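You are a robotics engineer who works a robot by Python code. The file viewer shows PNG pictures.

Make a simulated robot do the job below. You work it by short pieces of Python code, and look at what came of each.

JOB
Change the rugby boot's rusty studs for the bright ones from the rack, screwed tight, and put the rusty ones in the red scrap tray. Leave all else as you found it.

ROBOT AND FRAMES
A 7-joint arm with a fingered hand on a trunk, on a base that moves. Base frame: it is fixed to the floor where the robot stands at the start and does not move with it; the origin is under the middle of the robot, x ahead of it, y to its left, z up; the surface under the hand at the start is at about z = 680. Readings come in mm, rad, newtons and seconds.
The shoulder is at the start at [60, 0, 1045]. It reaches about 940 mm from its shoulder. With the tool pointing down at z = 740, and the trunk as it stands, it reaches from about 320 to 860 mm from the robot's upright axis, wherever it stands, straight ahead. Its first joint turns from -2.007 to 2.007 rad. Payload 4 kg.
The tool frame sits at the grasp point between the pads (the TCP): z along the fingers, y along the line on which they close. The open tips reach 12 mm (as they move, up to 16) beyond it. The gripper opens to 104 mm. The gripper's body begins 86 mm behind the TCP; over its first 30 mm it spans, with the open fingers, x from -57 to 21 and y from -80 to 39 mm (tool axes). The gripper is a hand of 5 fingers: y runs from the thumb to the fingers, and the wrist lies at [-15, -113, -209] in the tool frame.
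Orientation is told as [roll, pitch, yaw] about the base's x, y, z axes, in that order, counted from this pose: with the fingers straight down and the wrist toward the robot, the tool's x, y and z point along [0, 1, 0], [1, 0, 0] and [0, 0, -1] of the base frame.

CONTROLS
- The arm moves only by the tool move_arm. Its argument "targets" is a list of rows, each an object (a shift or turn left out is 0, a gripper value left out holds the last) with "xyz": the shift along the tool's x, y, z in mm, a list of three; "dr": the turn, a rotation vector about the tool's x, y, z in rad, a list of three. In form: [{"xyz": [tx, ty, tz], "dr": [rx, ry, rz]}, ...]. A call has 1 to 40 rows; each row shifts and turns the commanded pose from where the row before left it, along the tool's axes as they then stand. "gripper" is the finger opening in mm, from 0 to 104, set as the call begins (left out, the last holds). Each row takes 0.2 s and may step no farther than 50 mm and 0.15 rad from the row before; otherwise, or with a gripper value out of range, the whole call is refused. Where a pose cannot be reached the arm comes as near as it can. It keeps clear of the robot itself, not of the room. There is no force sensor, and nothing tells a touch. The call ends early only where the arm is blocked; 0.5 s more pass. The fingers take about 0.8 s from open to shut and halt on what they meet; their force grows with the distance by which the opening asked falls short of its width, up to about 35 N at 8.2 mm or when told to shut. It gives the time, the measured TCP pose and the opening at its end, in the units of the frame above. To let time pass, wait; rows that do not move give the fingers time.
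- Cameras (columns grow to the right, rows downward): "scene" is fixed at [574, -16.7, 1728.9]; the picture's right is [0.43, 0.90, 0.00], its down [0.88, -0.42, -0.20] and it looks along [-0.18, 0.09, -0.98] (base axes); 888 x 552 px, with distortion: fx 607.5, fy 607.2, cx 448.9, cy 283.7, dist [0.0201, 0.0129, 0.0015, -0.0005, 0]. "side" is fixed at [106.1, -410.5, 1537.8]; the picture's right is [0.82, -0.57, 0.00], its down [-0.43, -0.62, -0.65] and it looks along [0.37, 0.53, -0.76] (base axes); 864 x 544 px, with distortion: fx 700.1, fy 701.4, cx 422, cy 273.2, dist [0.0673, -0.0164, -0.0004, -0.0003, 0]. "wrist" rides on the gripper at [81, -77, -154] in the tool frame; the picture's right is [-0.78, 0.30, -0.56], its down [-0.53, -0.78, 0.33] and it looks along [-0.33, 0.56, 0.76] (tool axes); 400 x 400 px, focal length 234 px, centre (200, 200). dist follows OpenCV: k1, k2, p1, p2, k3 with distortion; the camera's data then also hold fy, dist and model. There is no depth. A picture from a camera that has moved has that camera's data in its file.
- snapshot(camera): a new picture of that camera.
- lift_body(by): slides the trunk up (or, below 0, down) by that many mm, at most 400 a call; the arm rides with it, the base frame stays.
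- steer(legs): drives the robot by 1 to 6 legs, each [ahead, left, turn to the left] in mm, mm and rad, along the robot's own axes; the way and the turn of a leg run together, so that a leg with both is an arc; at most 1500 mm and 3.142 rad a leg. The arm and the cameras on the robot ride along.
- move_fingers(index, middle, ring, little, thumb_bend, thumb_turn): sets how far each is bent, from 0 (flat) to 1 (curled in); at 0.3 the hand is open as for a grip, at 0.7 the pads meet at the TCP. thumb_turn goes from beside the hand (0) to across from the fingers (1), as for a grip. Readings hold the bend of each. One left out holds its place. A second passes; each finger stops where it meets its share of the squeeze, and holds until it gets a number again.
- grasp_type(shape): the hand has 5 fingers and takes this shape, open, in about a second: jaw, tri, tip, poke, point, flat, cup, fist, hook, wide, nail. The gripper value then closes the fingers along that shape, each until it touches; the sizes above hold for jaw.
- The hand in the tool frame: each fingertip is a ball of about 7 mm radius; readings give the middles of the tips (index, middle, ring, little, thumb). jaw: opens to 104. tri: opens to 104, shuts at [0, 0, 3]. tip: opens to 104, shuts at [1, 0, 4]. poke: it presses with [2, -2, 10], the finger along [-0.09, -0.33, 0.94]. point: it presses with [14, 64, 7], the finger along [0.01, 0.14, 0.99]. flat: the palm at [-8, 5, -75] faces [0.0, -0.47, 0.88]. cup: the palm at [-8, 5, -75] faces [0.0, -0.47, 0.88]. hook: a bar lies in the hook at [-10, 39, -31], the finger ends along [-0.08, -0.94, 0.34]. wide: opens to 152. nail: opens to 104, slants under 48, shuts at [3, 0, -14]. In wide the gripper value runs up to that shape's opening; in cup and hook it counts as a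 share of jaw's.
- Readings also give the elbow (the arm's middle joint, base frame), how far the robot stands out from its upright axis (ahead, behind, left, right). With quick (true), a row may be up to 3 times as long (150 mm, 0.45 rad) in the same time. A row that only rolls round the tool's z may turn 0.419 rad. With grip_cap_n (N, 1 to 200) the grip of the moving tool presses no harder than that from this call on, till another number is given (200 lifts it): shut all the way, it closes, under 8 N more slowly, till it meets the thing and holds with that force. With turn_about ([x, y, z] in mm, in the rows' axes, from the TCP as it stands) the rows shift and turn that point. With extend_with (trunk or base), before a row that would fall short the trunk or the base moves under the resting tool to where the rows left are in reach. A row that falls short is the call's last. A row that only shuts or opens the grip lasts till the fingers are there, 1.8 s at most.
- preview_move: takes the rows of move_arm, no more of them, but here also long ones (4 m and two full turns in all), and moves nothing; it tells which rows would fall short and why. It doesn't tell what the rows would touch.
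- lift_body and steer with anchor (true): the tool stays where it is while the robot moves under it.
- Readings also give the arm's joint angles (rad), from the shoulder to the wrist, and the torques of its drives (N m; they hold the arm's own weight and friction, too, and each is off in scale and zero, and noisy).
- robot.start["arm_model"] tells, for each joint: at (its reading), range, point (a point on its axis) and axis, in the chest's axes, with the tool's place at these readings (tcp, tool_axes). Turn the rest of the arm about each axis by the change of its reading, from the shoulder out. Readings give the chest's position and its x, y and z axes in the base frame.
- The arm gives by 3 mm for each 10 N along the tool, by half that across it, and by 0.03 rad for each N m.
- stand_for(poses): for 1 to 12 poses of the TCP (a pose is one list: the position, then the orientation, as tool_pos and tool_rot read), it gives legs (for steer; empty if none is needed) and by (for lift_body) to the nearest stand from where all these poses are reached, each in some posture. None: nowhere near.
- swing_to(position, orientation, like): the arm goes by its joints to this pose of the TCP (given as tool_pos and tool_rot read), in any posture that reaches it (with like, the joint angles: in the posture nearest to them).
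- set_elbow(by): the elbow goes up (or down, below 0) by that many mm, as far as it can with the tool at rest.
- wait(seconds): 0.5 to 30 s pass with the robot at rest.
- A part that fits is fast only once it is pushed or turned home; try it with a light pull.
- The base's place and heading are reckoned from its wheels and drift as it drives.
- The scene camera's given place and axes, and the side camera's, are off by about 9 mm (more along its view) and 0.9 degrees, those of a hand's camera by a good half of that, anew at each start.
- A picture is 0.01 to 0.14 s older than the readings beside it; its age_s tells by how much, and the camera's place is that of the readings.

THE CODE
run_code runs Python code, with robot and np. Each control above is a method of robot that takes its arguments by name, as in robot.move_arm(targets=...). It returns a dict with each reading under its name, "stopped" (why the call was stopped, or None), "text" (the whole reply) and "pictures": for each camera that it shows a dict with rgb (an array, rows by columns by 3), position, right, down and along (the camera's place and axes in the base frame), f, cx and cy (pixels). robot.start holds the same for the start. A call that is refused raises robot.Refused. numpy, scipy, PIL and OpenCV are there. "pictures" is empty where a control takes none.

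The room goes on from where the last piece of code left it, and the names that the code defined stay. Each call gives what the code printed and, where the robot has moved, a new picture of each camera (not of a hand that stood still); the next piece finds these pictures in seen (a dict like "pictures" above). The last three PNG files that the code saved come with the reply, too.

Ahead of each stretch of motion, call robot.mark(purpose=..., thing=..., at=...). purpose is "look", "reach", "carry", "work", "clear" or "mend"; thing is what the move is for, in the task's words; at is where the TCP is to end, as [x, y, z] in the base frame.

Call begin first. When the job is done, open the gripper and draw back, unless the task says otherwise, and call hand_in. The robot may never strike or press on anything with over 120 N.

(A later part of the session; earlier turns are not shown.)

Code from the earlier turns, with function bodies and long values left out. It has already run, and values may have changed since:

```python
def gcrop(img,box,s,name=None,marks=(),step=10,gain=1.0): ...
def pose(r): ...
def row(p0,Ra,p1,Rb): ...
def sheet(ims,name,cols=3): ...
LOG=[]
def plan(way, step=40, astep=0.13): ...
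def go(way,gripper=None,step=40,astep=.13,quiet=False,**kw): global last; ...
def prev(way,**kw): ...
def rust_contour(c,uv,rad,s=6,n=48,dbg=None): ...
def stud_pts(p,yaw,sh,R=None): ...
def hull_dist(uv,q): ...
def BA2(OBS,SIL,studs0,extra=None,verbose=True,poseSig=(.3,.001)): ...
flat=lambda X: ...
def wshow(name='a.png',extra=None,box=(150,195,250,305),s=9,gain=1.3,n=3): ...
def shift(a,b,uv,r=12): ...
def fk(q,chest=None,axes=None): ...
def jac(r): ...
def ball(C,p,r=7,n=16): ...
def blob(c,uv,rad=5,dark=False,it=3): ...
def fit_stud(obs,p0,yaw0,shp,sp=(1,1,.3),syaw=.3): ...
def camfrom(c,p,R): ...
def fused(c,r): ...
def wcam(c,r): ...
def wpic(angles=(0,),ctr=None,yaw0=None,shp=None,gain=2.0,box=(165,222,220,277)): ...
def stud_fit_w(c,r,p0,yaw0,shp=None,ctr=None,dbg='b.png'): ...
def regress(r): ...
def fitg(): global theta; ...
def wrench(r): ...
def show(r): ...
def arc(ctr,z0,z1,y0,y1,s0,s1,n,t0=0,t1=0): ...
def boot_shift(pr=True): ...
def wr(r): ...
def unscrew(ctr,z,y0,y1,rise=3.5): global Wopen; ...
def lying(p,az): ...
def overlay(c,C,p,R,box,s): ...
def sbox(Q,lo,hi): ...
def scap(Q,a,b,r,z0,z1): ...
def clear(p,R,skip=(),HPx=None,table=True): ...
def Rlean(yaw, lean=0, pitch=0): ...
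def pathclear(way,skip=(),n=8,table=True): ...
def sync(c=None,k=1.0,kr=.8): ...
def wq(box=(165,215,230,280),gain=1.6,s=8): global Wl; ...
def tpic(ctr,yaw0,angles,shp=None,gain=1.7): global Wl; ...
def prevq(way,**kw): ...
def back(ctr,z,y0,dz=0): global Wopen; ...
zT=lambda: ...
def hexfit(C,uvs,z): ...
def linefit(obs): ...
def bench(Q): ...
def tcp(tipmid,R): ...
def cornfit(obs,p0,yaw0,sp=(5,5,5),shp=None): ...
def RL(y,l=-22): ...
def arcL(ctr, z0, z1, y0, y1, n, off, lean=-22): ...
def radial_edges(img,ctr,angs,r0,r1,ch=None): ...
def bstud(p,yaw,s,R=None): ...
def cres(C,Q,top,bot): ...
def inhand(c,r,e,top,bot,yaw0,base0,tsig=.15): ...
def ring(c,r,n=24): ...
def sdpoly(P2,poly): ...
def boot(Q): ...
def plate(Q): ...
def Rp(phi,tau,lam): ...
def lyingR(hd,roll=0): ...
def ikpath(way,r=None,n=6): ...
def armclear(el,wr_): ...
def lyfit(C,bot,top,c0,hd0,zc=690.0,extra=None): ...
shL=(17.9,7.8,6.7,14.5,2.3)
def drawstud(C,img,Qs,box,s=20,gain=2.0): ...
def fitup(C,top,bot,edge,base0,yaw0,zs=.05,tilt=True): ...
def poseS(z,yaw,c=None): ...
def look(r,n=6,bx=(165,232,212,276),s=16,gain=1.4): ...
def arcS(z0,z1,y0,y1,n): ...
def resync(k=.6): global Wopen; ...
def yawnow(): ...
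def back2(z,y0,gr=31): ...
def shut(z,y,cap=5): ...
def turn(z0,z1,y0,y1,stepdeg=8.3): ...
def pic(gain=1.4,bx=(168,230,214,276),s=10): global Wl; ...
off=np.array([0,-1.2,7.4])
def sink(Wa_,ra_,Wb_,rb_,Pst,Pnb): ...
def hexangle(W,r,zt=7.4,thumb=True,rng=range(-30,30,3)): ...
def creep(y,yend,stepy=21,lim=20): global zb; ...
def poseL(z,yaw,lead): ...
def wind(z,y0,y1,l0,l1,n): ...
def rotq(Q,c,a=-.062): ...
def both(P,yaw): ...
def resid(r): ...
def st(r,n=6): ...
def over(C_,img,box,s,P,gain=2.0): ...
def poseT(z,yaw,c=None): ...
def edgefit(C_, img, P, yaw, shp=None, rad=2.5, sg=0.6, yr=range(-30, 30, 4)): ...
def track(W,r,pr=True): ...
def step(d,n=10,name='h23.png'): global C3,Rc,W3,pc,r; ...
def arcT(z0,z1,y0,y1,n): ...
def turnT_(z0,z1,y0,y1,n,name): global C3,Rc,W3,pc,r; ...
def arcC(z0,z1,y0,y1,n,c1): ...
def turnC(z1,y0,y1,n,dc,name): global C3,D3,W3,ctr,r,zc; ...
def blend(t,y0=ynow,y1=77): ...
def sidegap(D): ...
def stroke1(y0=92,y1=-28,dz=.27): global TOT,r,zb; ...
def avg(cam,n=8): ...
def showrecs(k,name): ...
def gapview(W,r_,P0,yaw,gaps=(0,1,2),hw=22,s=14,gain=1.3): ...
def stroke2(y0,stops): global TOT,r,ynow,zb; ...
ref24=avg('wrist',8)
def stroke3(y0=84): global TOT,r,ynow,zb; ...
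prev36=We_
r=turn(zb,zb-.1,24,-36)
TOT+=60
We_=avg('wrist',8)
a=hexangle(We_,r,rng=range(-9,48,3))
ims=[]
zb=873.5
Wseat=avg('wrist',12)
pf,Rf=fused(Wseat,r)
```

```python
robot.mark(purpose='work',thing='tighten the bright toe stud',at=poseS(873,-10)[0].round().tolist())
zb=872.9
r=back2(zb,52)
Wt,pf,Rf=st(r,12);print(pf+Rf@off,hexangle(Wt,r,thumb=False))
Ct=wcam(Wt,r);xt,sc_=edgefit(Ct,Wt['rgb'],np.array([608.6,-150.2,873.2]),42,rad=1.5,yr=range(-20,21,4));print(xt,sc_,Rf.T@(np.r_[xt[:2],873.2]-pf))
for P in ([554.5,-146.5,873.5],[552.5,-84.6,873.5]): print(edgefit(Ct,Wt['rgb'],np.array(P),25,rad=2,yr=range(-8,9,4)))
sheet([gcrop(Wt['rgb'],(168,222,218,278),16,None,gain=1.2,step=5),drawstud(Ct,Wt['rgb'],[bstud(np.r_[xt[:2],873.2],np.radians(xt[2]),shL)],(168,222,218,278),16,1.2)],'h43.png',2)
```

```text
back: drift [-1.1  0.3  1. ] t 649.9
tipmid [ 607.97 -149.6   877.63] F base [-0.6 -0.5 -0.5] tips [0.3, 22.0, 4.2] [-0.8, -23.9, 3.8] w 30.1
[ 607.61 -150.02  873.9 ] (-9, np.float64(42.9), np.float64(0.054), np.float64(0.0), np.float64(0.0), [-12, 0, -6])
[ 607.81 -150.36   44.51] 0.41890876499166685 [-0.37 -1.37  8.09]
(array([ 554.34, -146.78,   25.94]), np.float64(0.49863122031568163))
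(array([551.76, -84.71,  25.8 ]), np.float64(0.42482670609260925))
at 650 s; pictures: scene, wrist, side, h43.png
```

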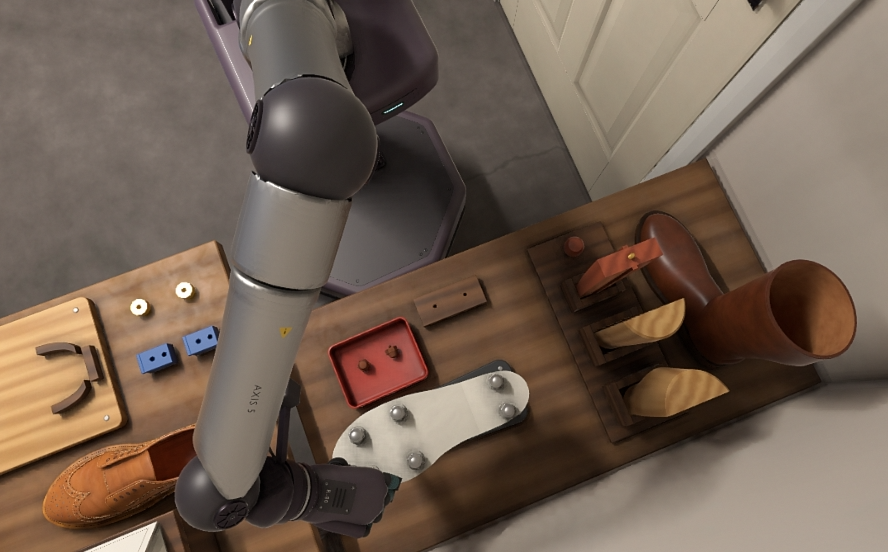

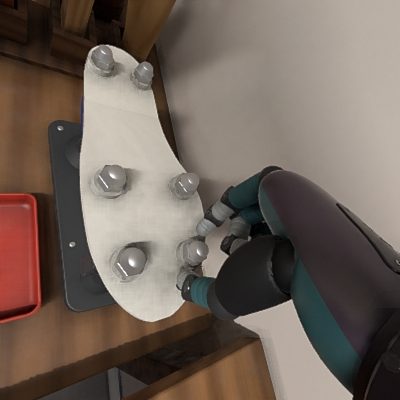

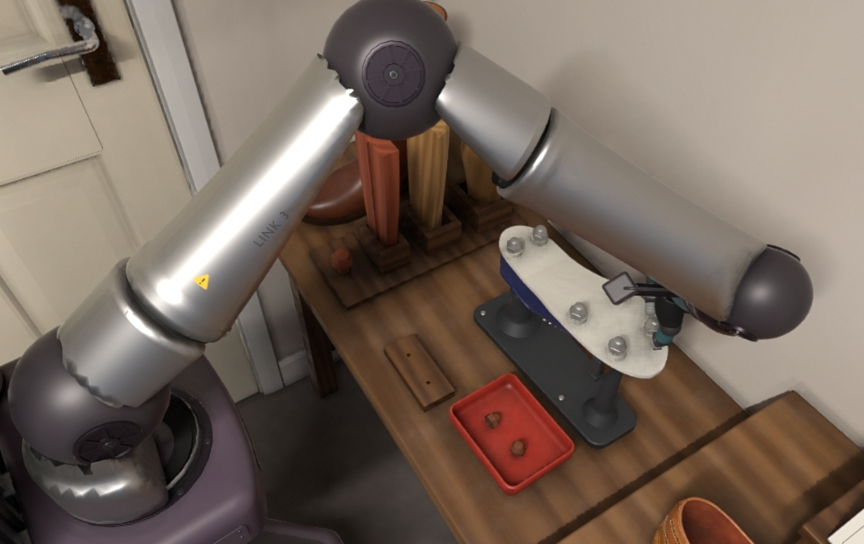

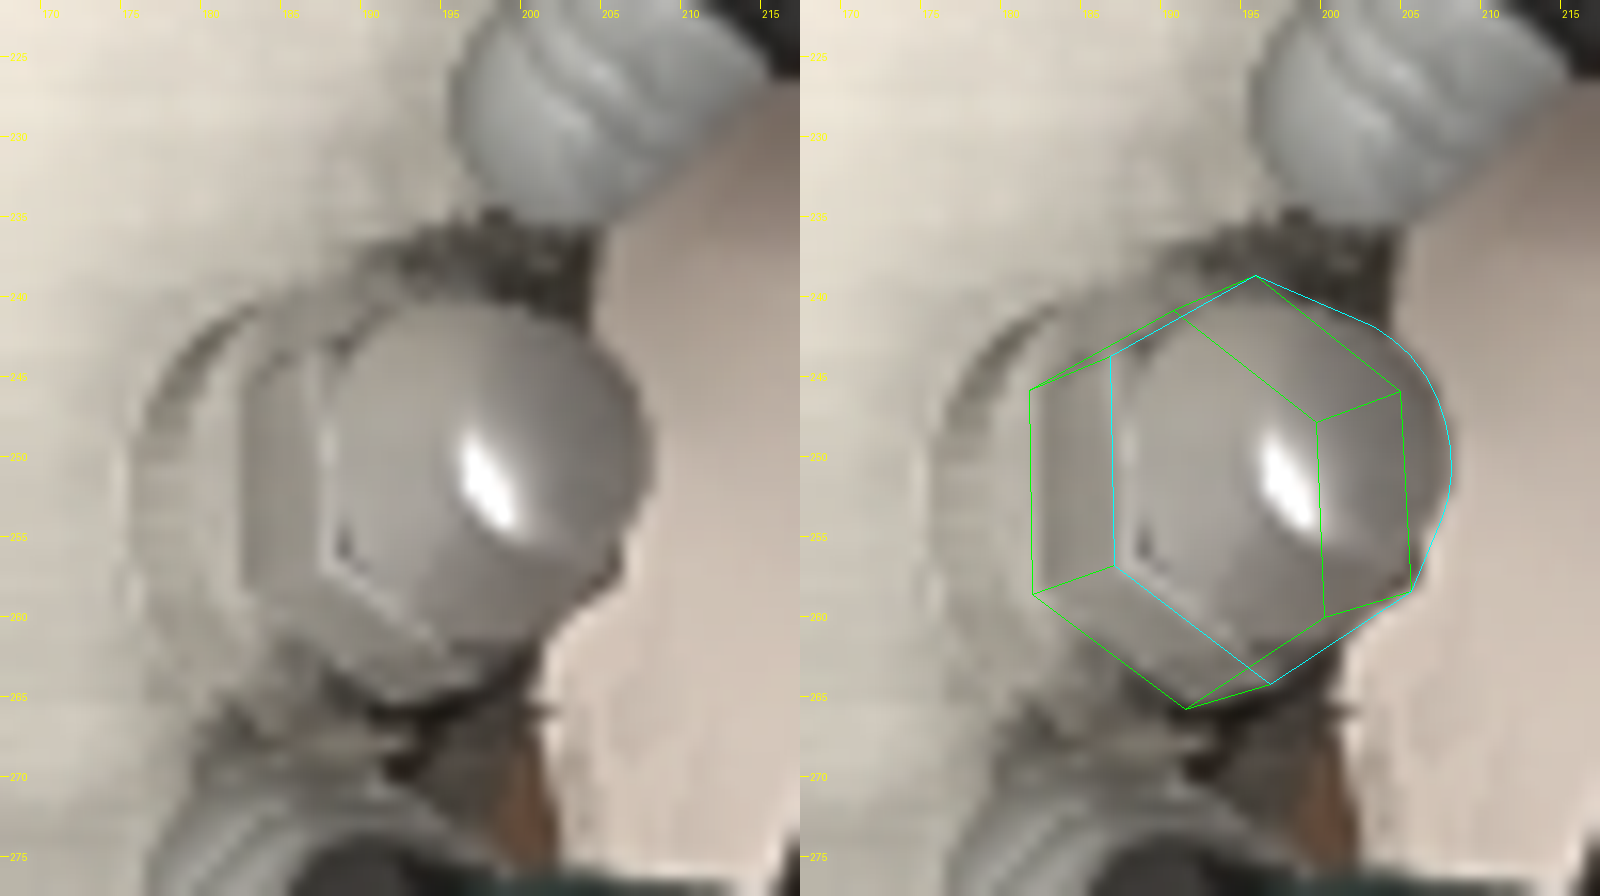

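```python
ctr=np.array([608.3,-150.5]);zt=872.6
r=go([poseS(zt,51)],quiet=True)
r=go([poseS(zt,51)],gripper=0,grip_cap_n=200,quiet=True);print(r['fingertips'][0],r['fingertips'][4],wr(r),r['gripper_width'])
r,Wa,ia=wind(zt,51,12,0,-.4,7)
pf,Rf=fused(Wa,r);print(pf+Rf@off)
def flats(W,r_,y0,rng=range(-20,21,4)):
    C_=wcam(W,r_);x_,sc_=edgefit(C_,W['rgb'],np.array([608.3,-150.3,873.2]),y0,rad=1.5,yr=rng)
    return x_.round(1),round(sc_,2),[round(edgefit(C_,W['rgb'],np.array(P),25,rad=2,yr=[0])[0][2],1) for P in ([554.5,-146.5,873.5],[552.5,-84.6,873.5])]
print(flats(Wa,r,35))
sheet([gcrop(Wa['rgb'],(168,226,216,278),18,None,gain=1.5,step=5)],'h44.png',1)
```

```text
[-0.4, 14.4, 3.8] [1.2, -11.5, 2.0] (array([ 2.42,  2.48, -0.68]), np.float64(0.0271115832074443)) 11.0
wind to 12 tips [ 2.9 10.7  3.3] [ -8.9 -11.3   1.4] sep 25.0 F [-4.8  2.8  0.2] Tz -0.28  
   lag (36, np.float64(48.2), np.float64(0.043), np.float64(-2.0), np.float64(1.0), [38, 34, 40])
[ 608.88 -147.89  872.41]
(array([ 608.6, -150.8,   39.6]), np.float64(0.22), [np.float64(28.2), np.float64(26.0)])
at 655 s; pictures: scene, wrist, side, h44.png
```

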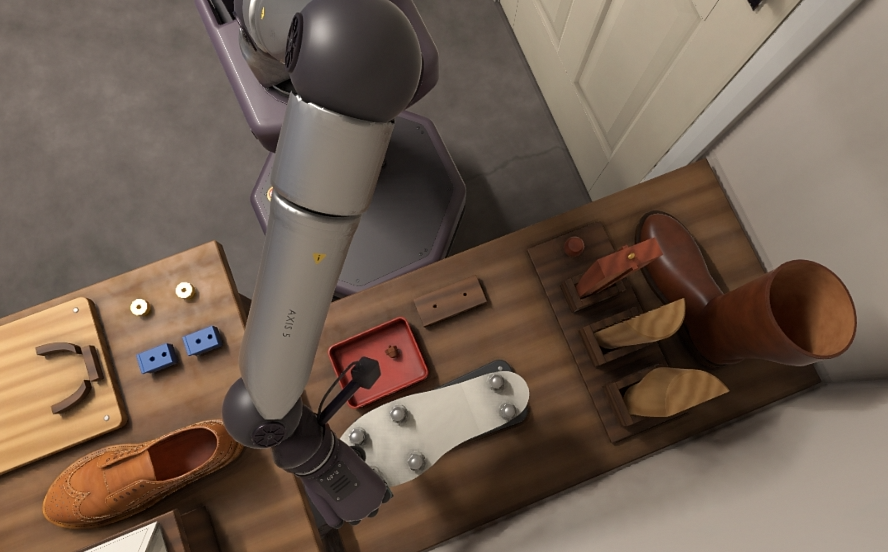

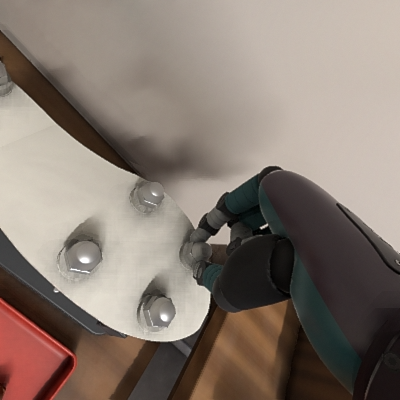

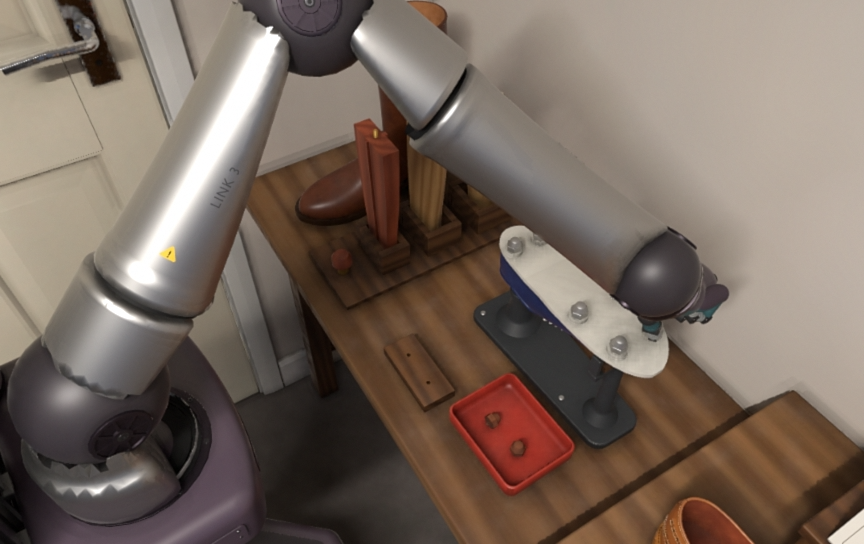

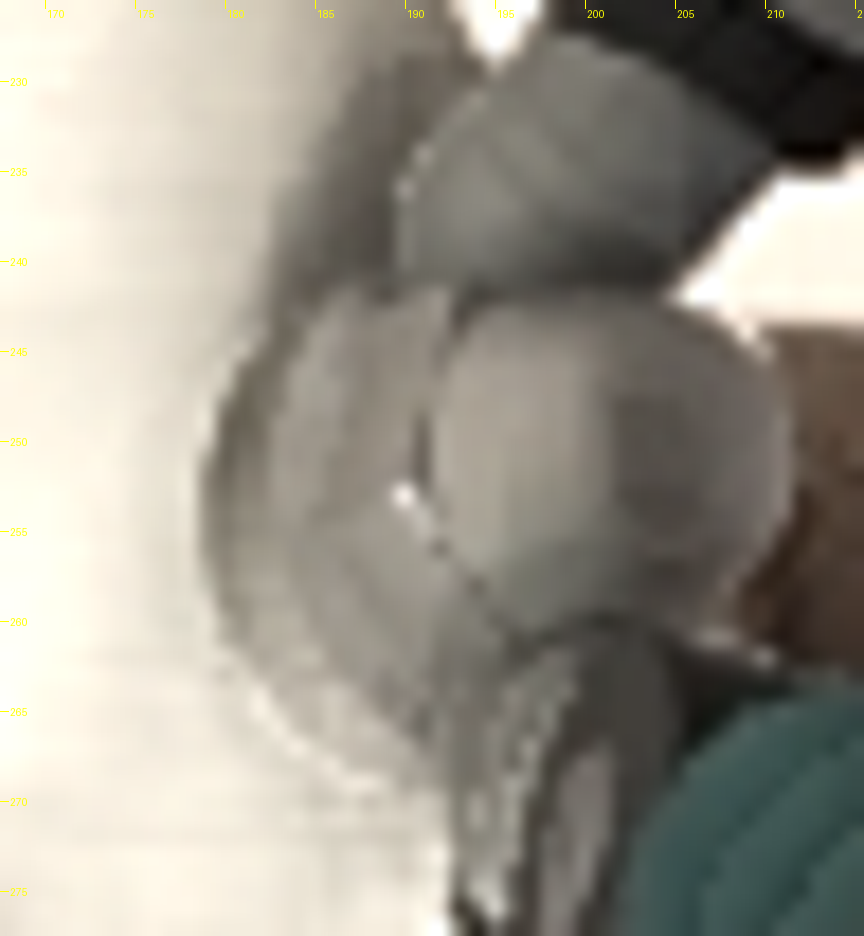

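```python
r,Wa2,ia=wind(zt,12,11,-.4,-3.2,2)
pf,Rf=fused(Wa2,r);print(pf+Rf@off,flats(Wa2,r,35))
sheet([gcrop(x['rgb'],(168,226,216,278),18,None,gain=1.5,step=5) for x in (Wa,Wa2)],'h45.png',2)
```

```text
wind to 11 tips [ 2.  12.3  2.9] [ -4.8 -13.5   1.9] sep 26.7 F [-7.2  2.8  1.9] Tz -0.30  
   lag (-4, np.float64(7.5), np.float64(0.048), np.float64(2.0), np.float64(-2.0), [-6, -2, 2])
[ 609.09 -148.55  872.8 ] (array([ 609. , -149.7,   28.6]), np.float64(0.29), [np.float64(27.8), np.float64(25.5)])
at 656 s; pictures: scene, wrist, side, h45.png
```

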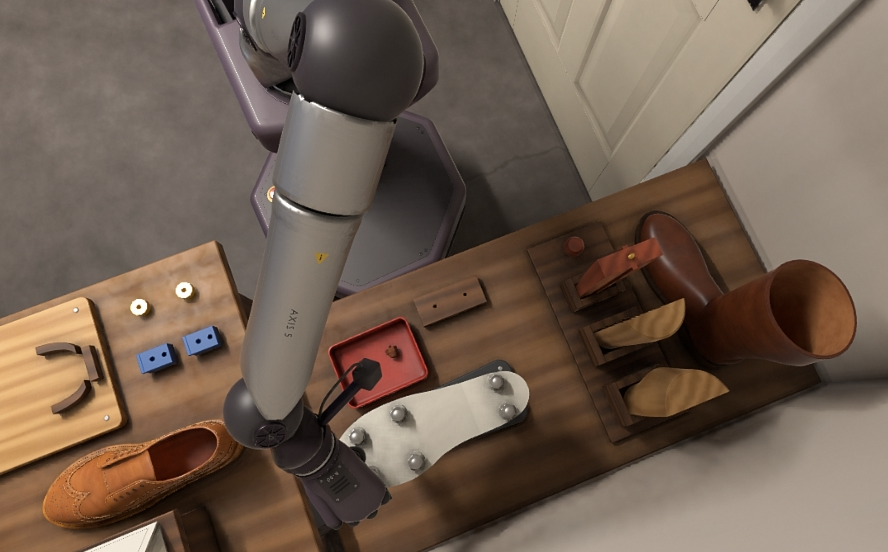

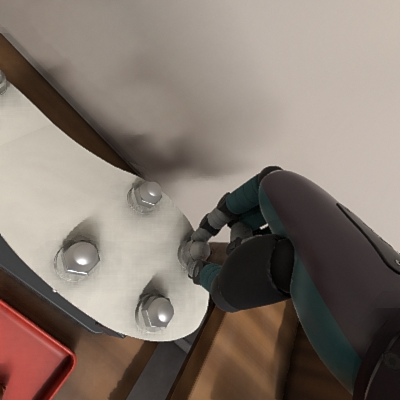

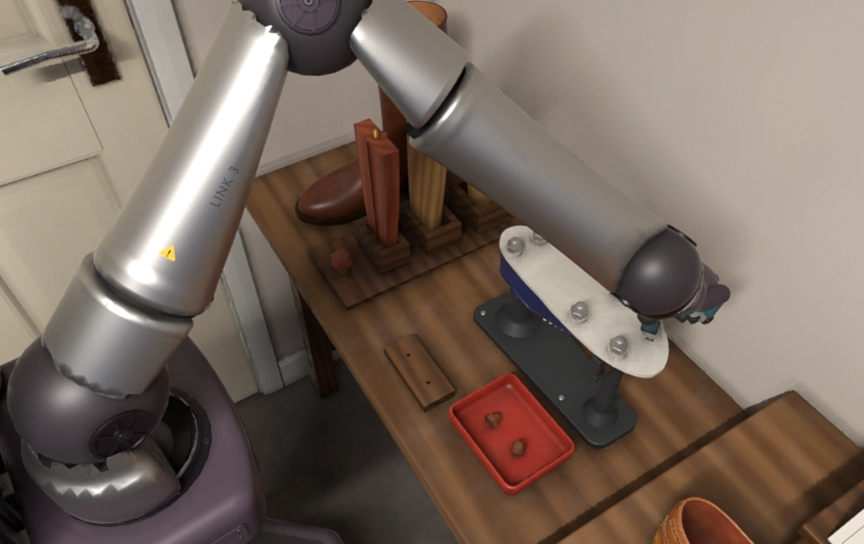

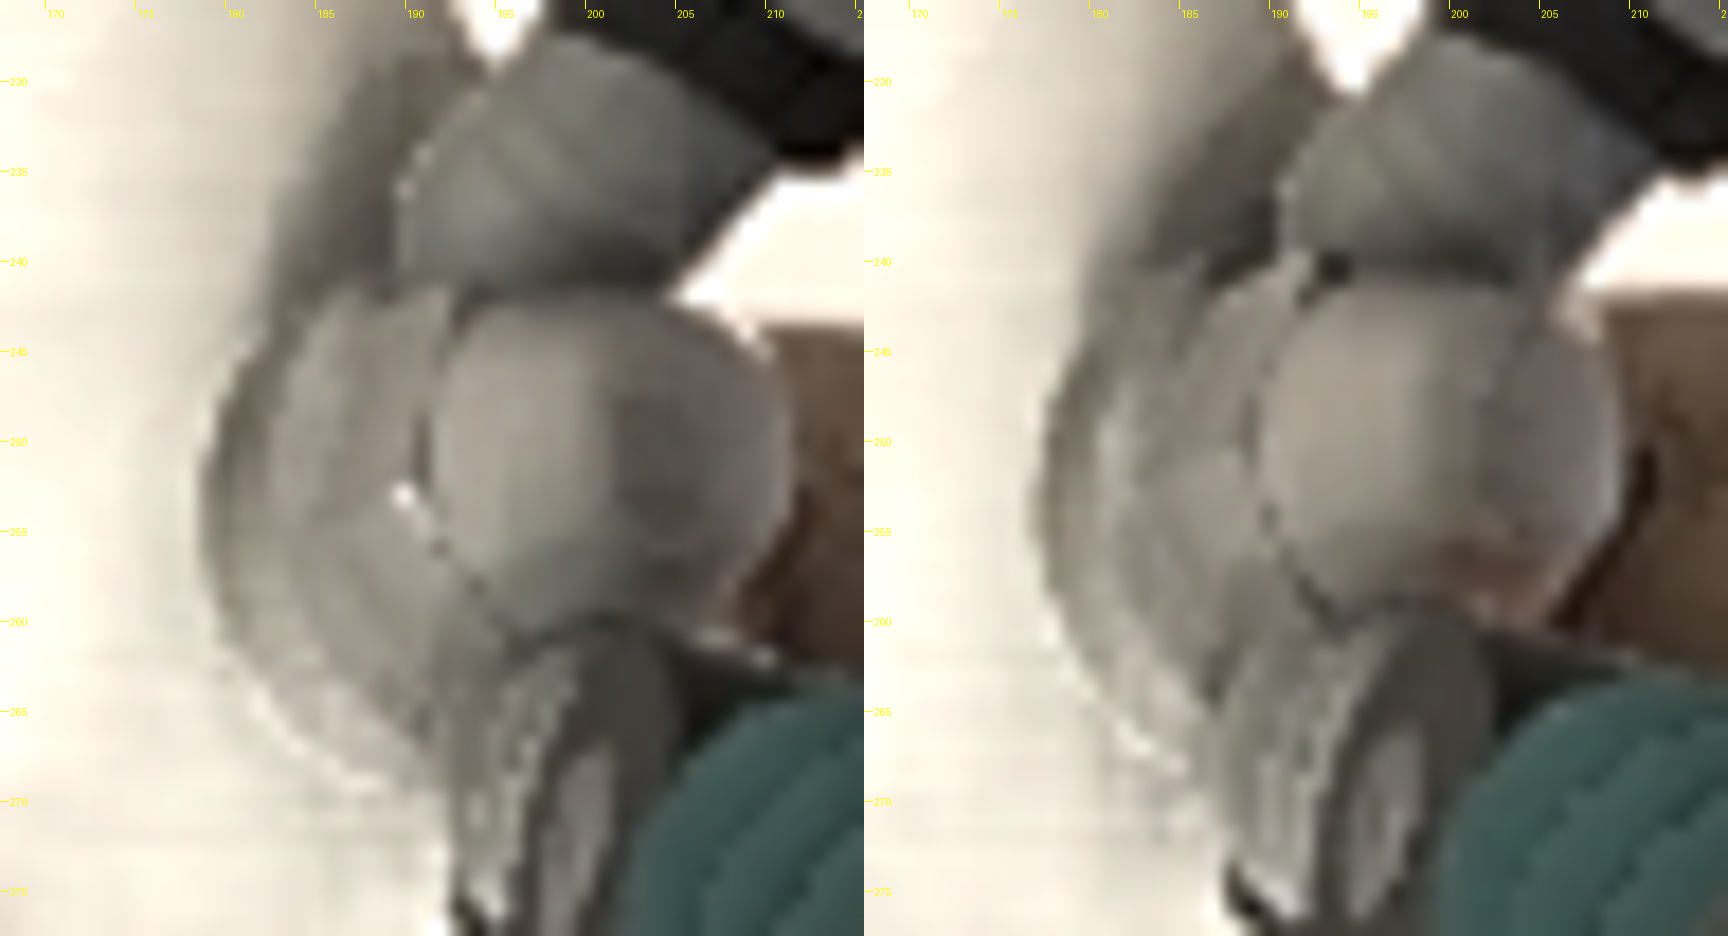

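```python
r,Wa3,ia=wind(zt,11,1,-3.2,-4.2,3)
pf,Rf=fused(Wa3,r);print(pf+Rf@off,flats(Wa3,r,28))
Wa3=avg('wrist',10)
sheet([gcrop(x['rgb'],(168,226,216,278),18,None,gain=1.5,step=5) for x in (Wa2,Wa3)],'h46.png',2)
```

```text
wind to 1 tips [ 2.  12.3  2.9] [ -6.2 -12.    2. ] sep 25.7 F [-8.9  3.1  3. ] Tz -0.53  
   lag (2, np.float64(3.7), np.float64(0.051), np.float64(2.0), np.float64(-2.5), [52, -6, 0])
[ 609.93 -149.18  873.29] (array([ 610. , -151.4,   34.7]), np.float64(0.32), [np.float64(27.3), np.float64(26.9)])
at 657 s; pictures: scene, wrist, side, h46.png
```

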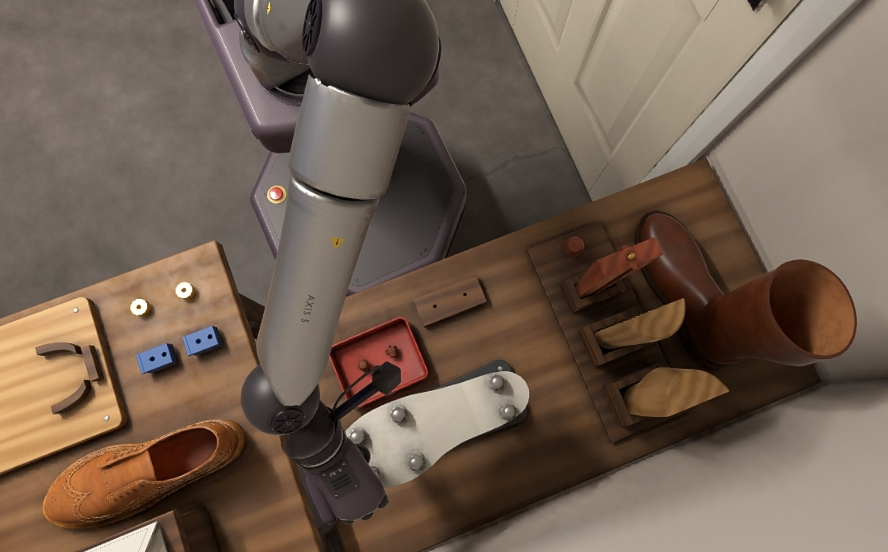

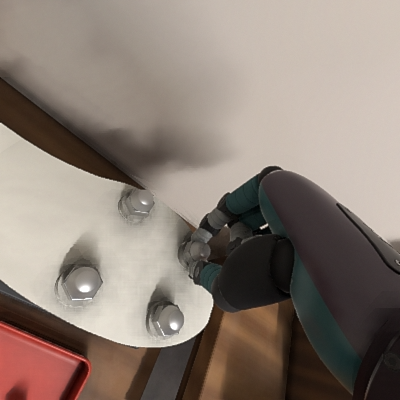

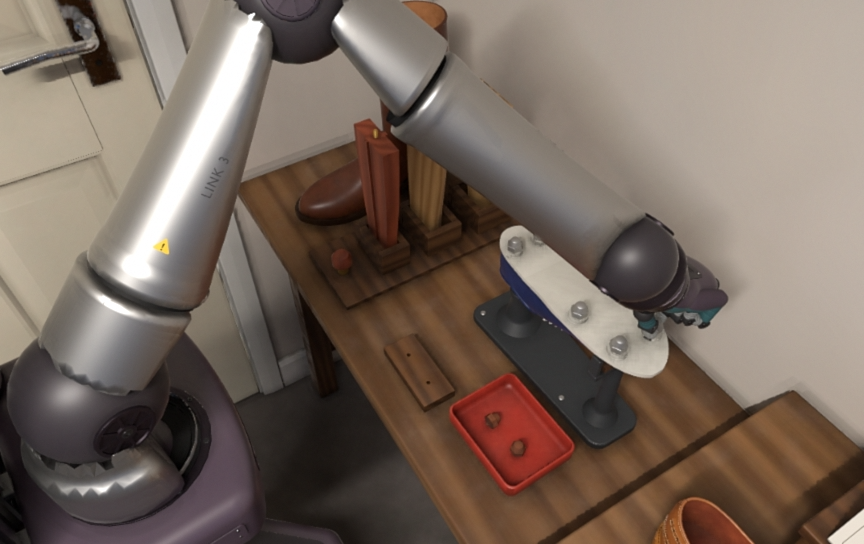

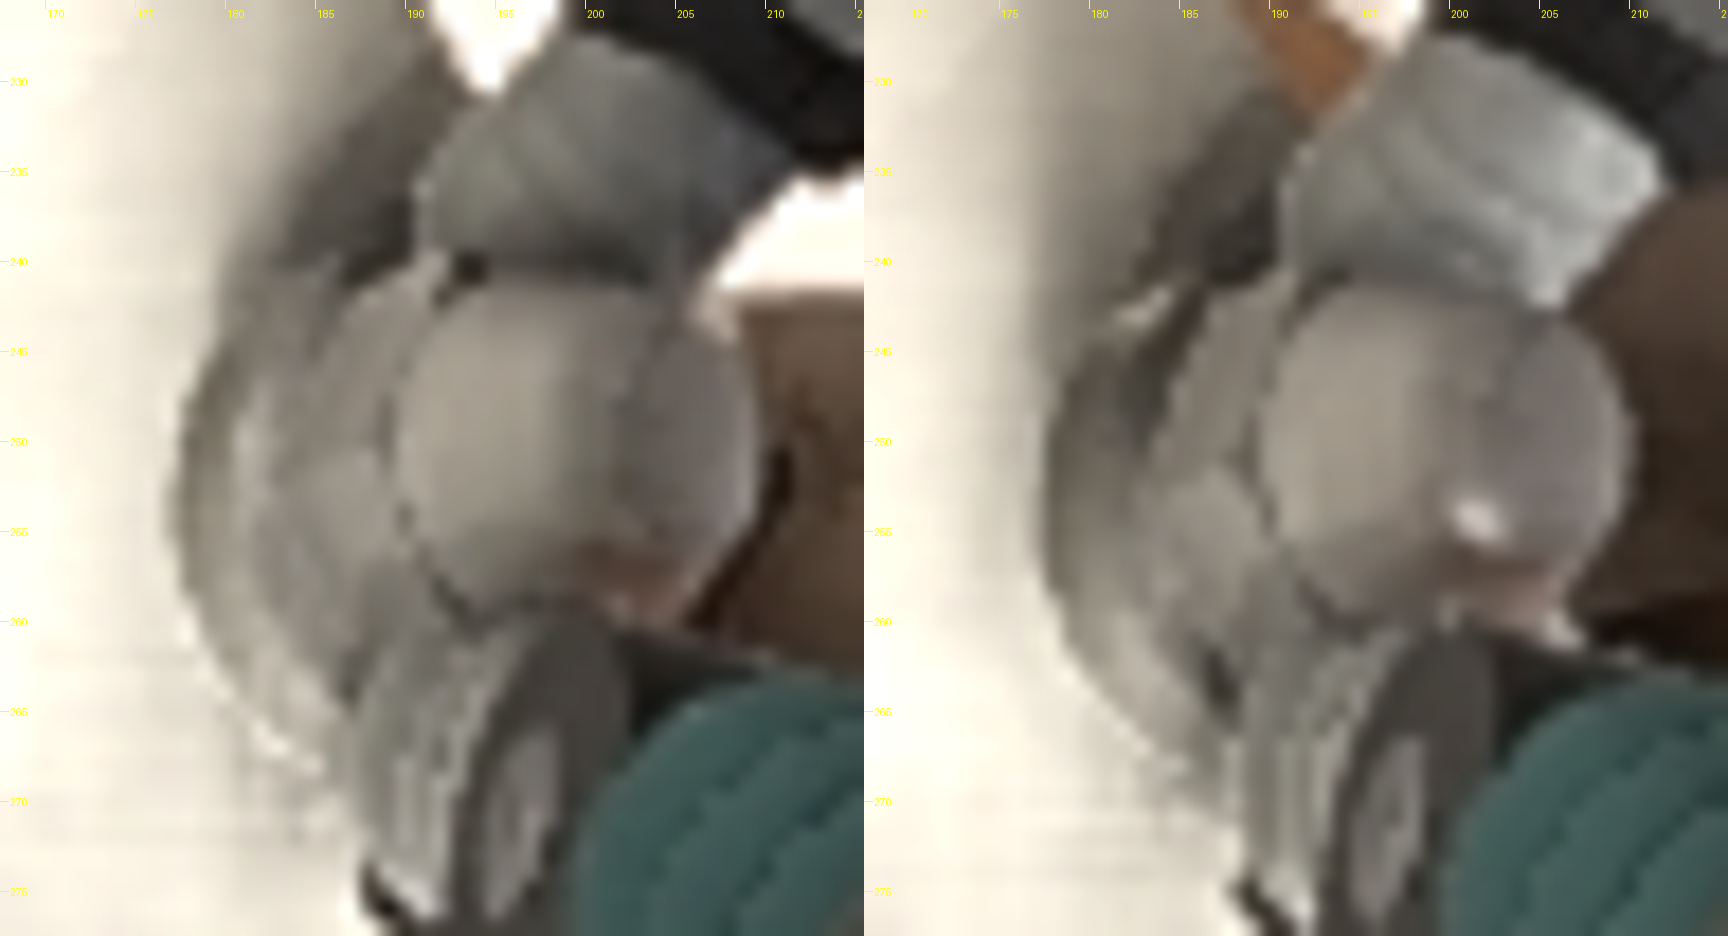

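```python
rw=[l[2] for l in LOG[-3:]]
ims=[]
for W_,r_,tp,bt,c0 in ((Wa,rw[0],(189.8,253.0),(184.3,255.0),(202.5,251.3)),(Wa2,rw[1],(188.2,250.7),(182.8,252.3),(201,250.2)),(Wa3,rw[2],(188.2,251.6),(182.8,253.4),(201.3,250.7))):
    C_=wcam(W_,r_);ed=radial_edges(W_['rgb'],c0,[-30,-15,0,15,30],6.5,11);ed2=radial_edges(W_['rgb'],c0,[160,180,200],9,14)
    x,_=fitup(C_,[tp],[bt],ed,np.array([609,-150.5,873.2]),32,tilt=False)
    ims.append(drawstud(C_,W_['rgb'],[bstud(x[:3],x[3],shL)],(174,232,214,272),16,1.5))
sheet(ims,'h47.png',3)
print([q['joint torques'] for q in rw],[q['joint angles'] for q in rw])
```

```text
base [ 610.24 -150.41  873.2 ] flats 47.8 axis [  0.  -0. 100.] rms 0.47
base [ 609.8  -149.72  873.2 ] flats 37.7 axis [ -0.  -0. 100.] rms 0.78
base [ 610.63 -150.79  873.2 ] flats -28.1 axis [  0.  -0. 100.] rms 0.49
[[0.95, -24.82, -6.31, -9.17, 1.28, 1.36, 0.05], [3.02, -23.06, -7.03, -9.54, 1.04, 1.82, 0.07], [4.15, -22.55, -8.38, -8.14, 0.81, 2.72, 0.12]] [[-0.094, 0.791, -0.721, 1.653, -1.63, -0.798, 1.473], [-0.101, 0.792, -0.728, 1.649, -1.637, -0.791, 1.492], [-0.164, 0.777, -0.752, 1.696, -1.602, -0.665, 1.616]]
at 657 s; pictures: h47.png
```

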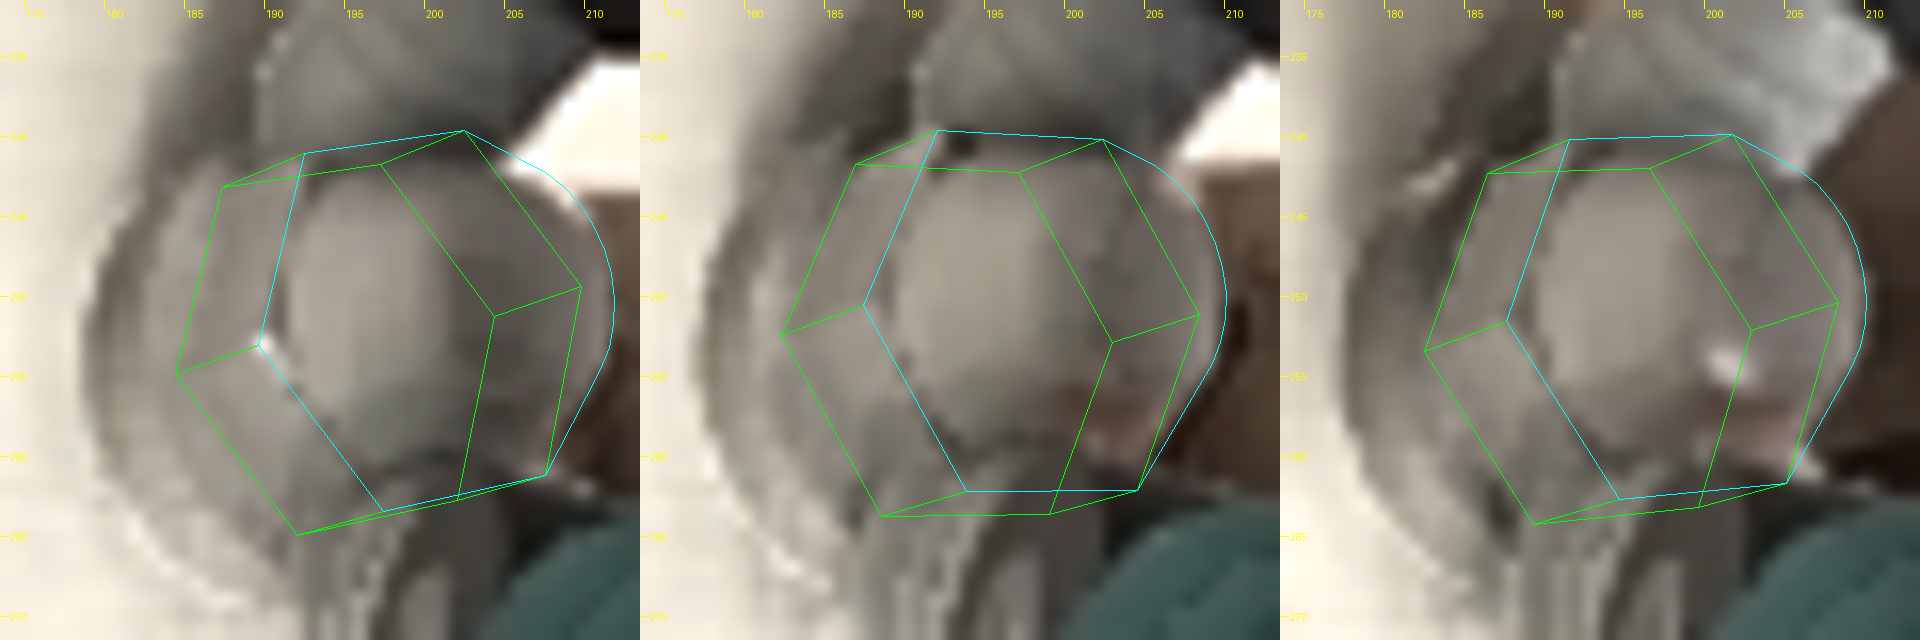

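```python
r,Wa4,ia=wind(zt-.2,1,-8,-4.2,-5.0,3)
Wa4=avg('wrist',10);pf,Rf=fused(Wa4,r);print(pf+Rf@off,flats(Wa4,r,28),r['joint torques'])
Da4=avg('side',6)
sheet([gcrop(x['rgb'],(168,226,216,278),18,None,gain=1.5,step=5) for x in (Wa3,Wa4)],'h48.png',2)
```

```text
wind to -8 tips [ 1.2 10.7  3.4] [ -7.6 -11.9   1. ] sep 24.4 F [-14.1   4.5   1.5] Tz -0.54  
   lag (-6, np.float64(-12.9), np.float64(0.052), np.float64(-1.0), np.float64(1.0), [-4, 50, 52])
[ 609.33 -148.58  873.01] (array([ 609. , -150.6,   25.7]), np.float64(0.36), [np.float64(27.2), np.float64(25.6)]) [7.65, -22.14, -11.74, -8.44, 0.48, 4.1, 0.0]
at 658 s; pictures: scene, wrist, side, h48.png
```

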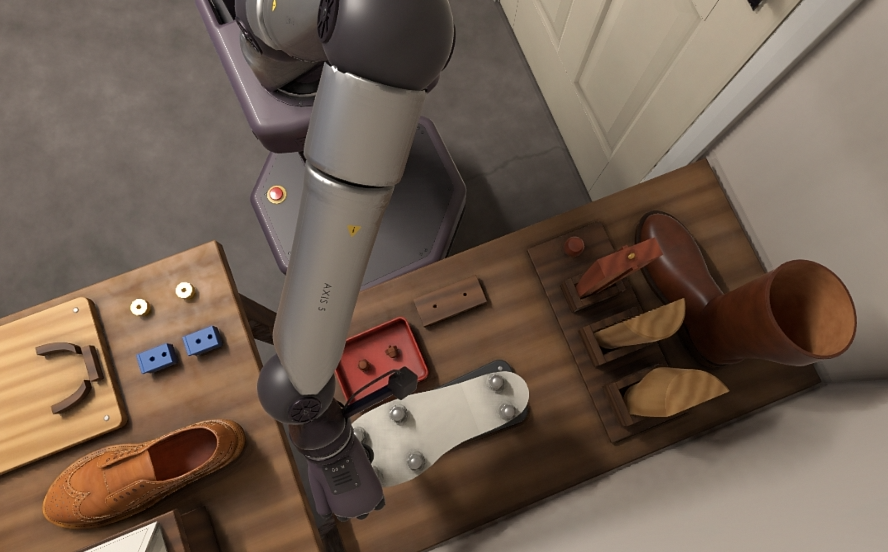

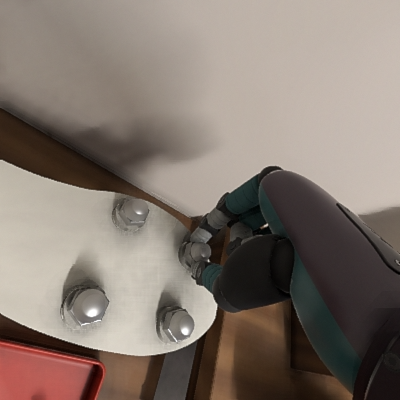

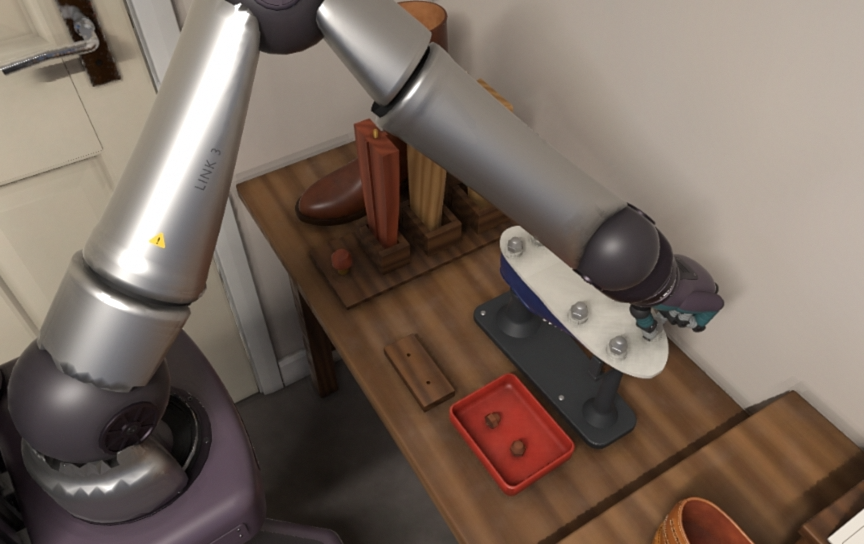

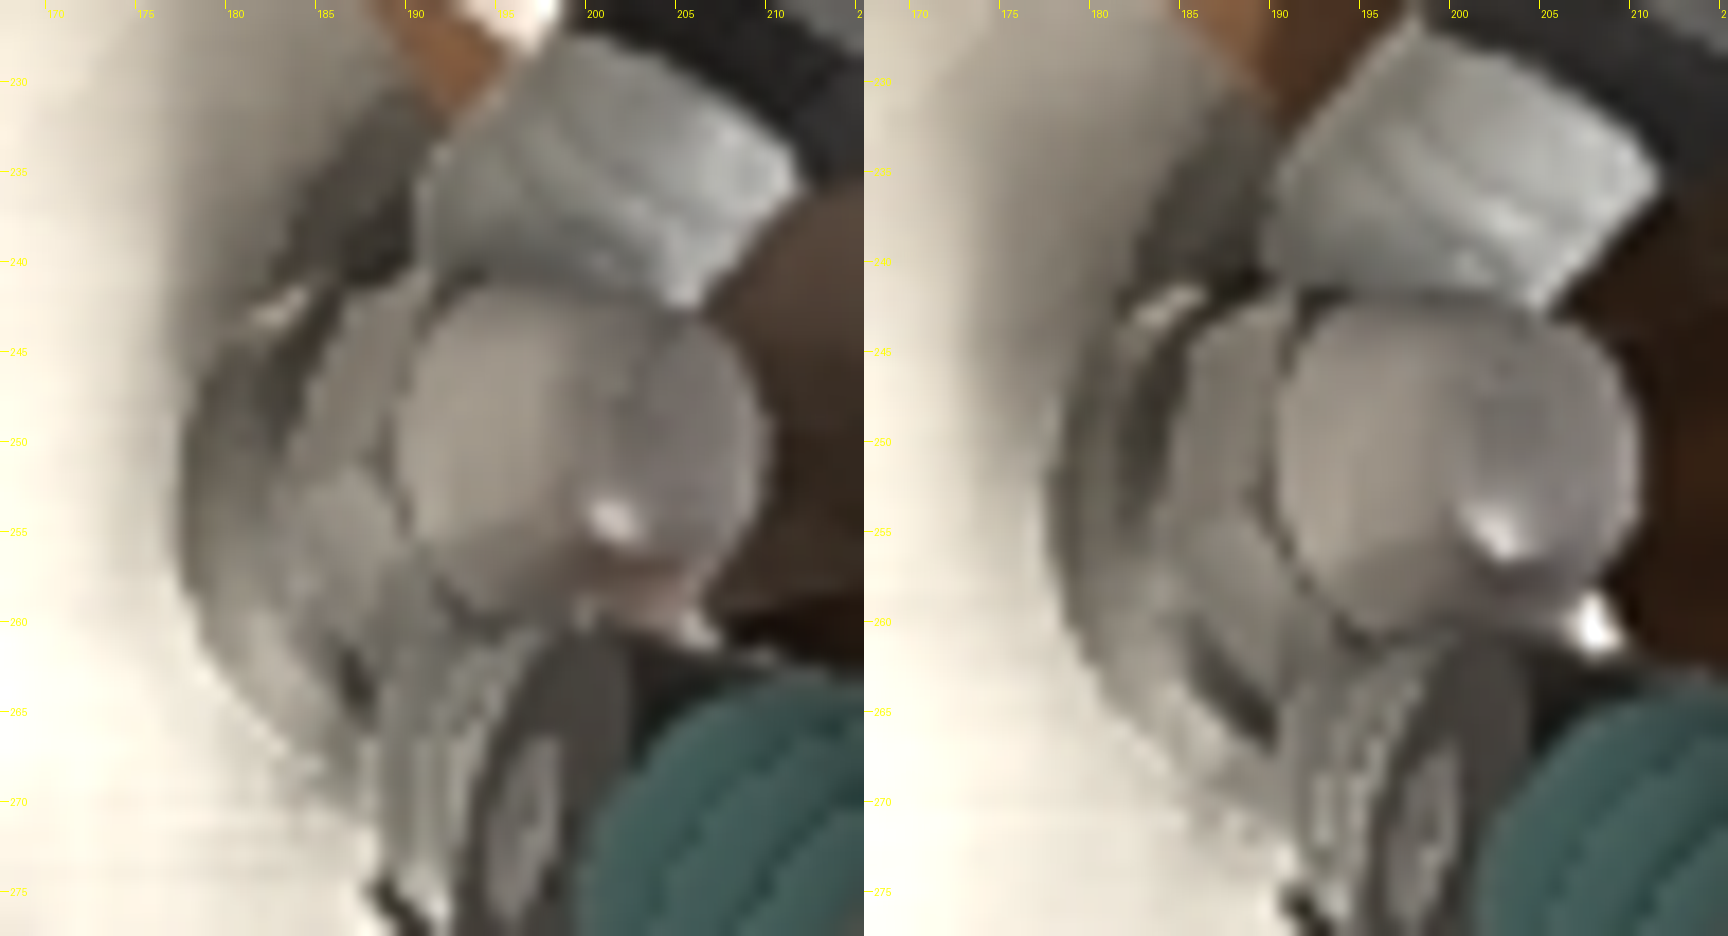

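```python
robot.mark(purpose='clear',thing='bright toe stud',at=[470,-90,1010])
r=go([poseL(zt,-6,-1.5),poseL(zt+.5,-6,-1.0)],gripper=34,quiet=True);print(r['gripper_width'],r['fingertips'][0],r['fingertips'][4],wr(r))
Wf=avg('wrist',12);print(flats(Wf,r,28));rf=r
sheet([gapview(Wf,r,[608.6,-150,873.4],26,hw=22,s=18),gapview(Wf,r,[554.5,-146.5,873.4],26,hw=22,s=18)],'h49.png',2)
```

```text
38.1 [-0.6, 26.0, 3.1] [-2.0, -26.4, 1.3] (array([0.32, 0.8 , 1.86]), np.float64(-0.08724827404309621))
(array([ 608.8, -151.3,   31. ]), np.float64(0.47), [np.float64(27.2), np.float64(27.1)])
[ 608.7 -151.2   30.8] 0.47
[ 554.9 -147.3   27.2] 0.59
at 659 s; pictures: scene, wrist, side, h49.png
```

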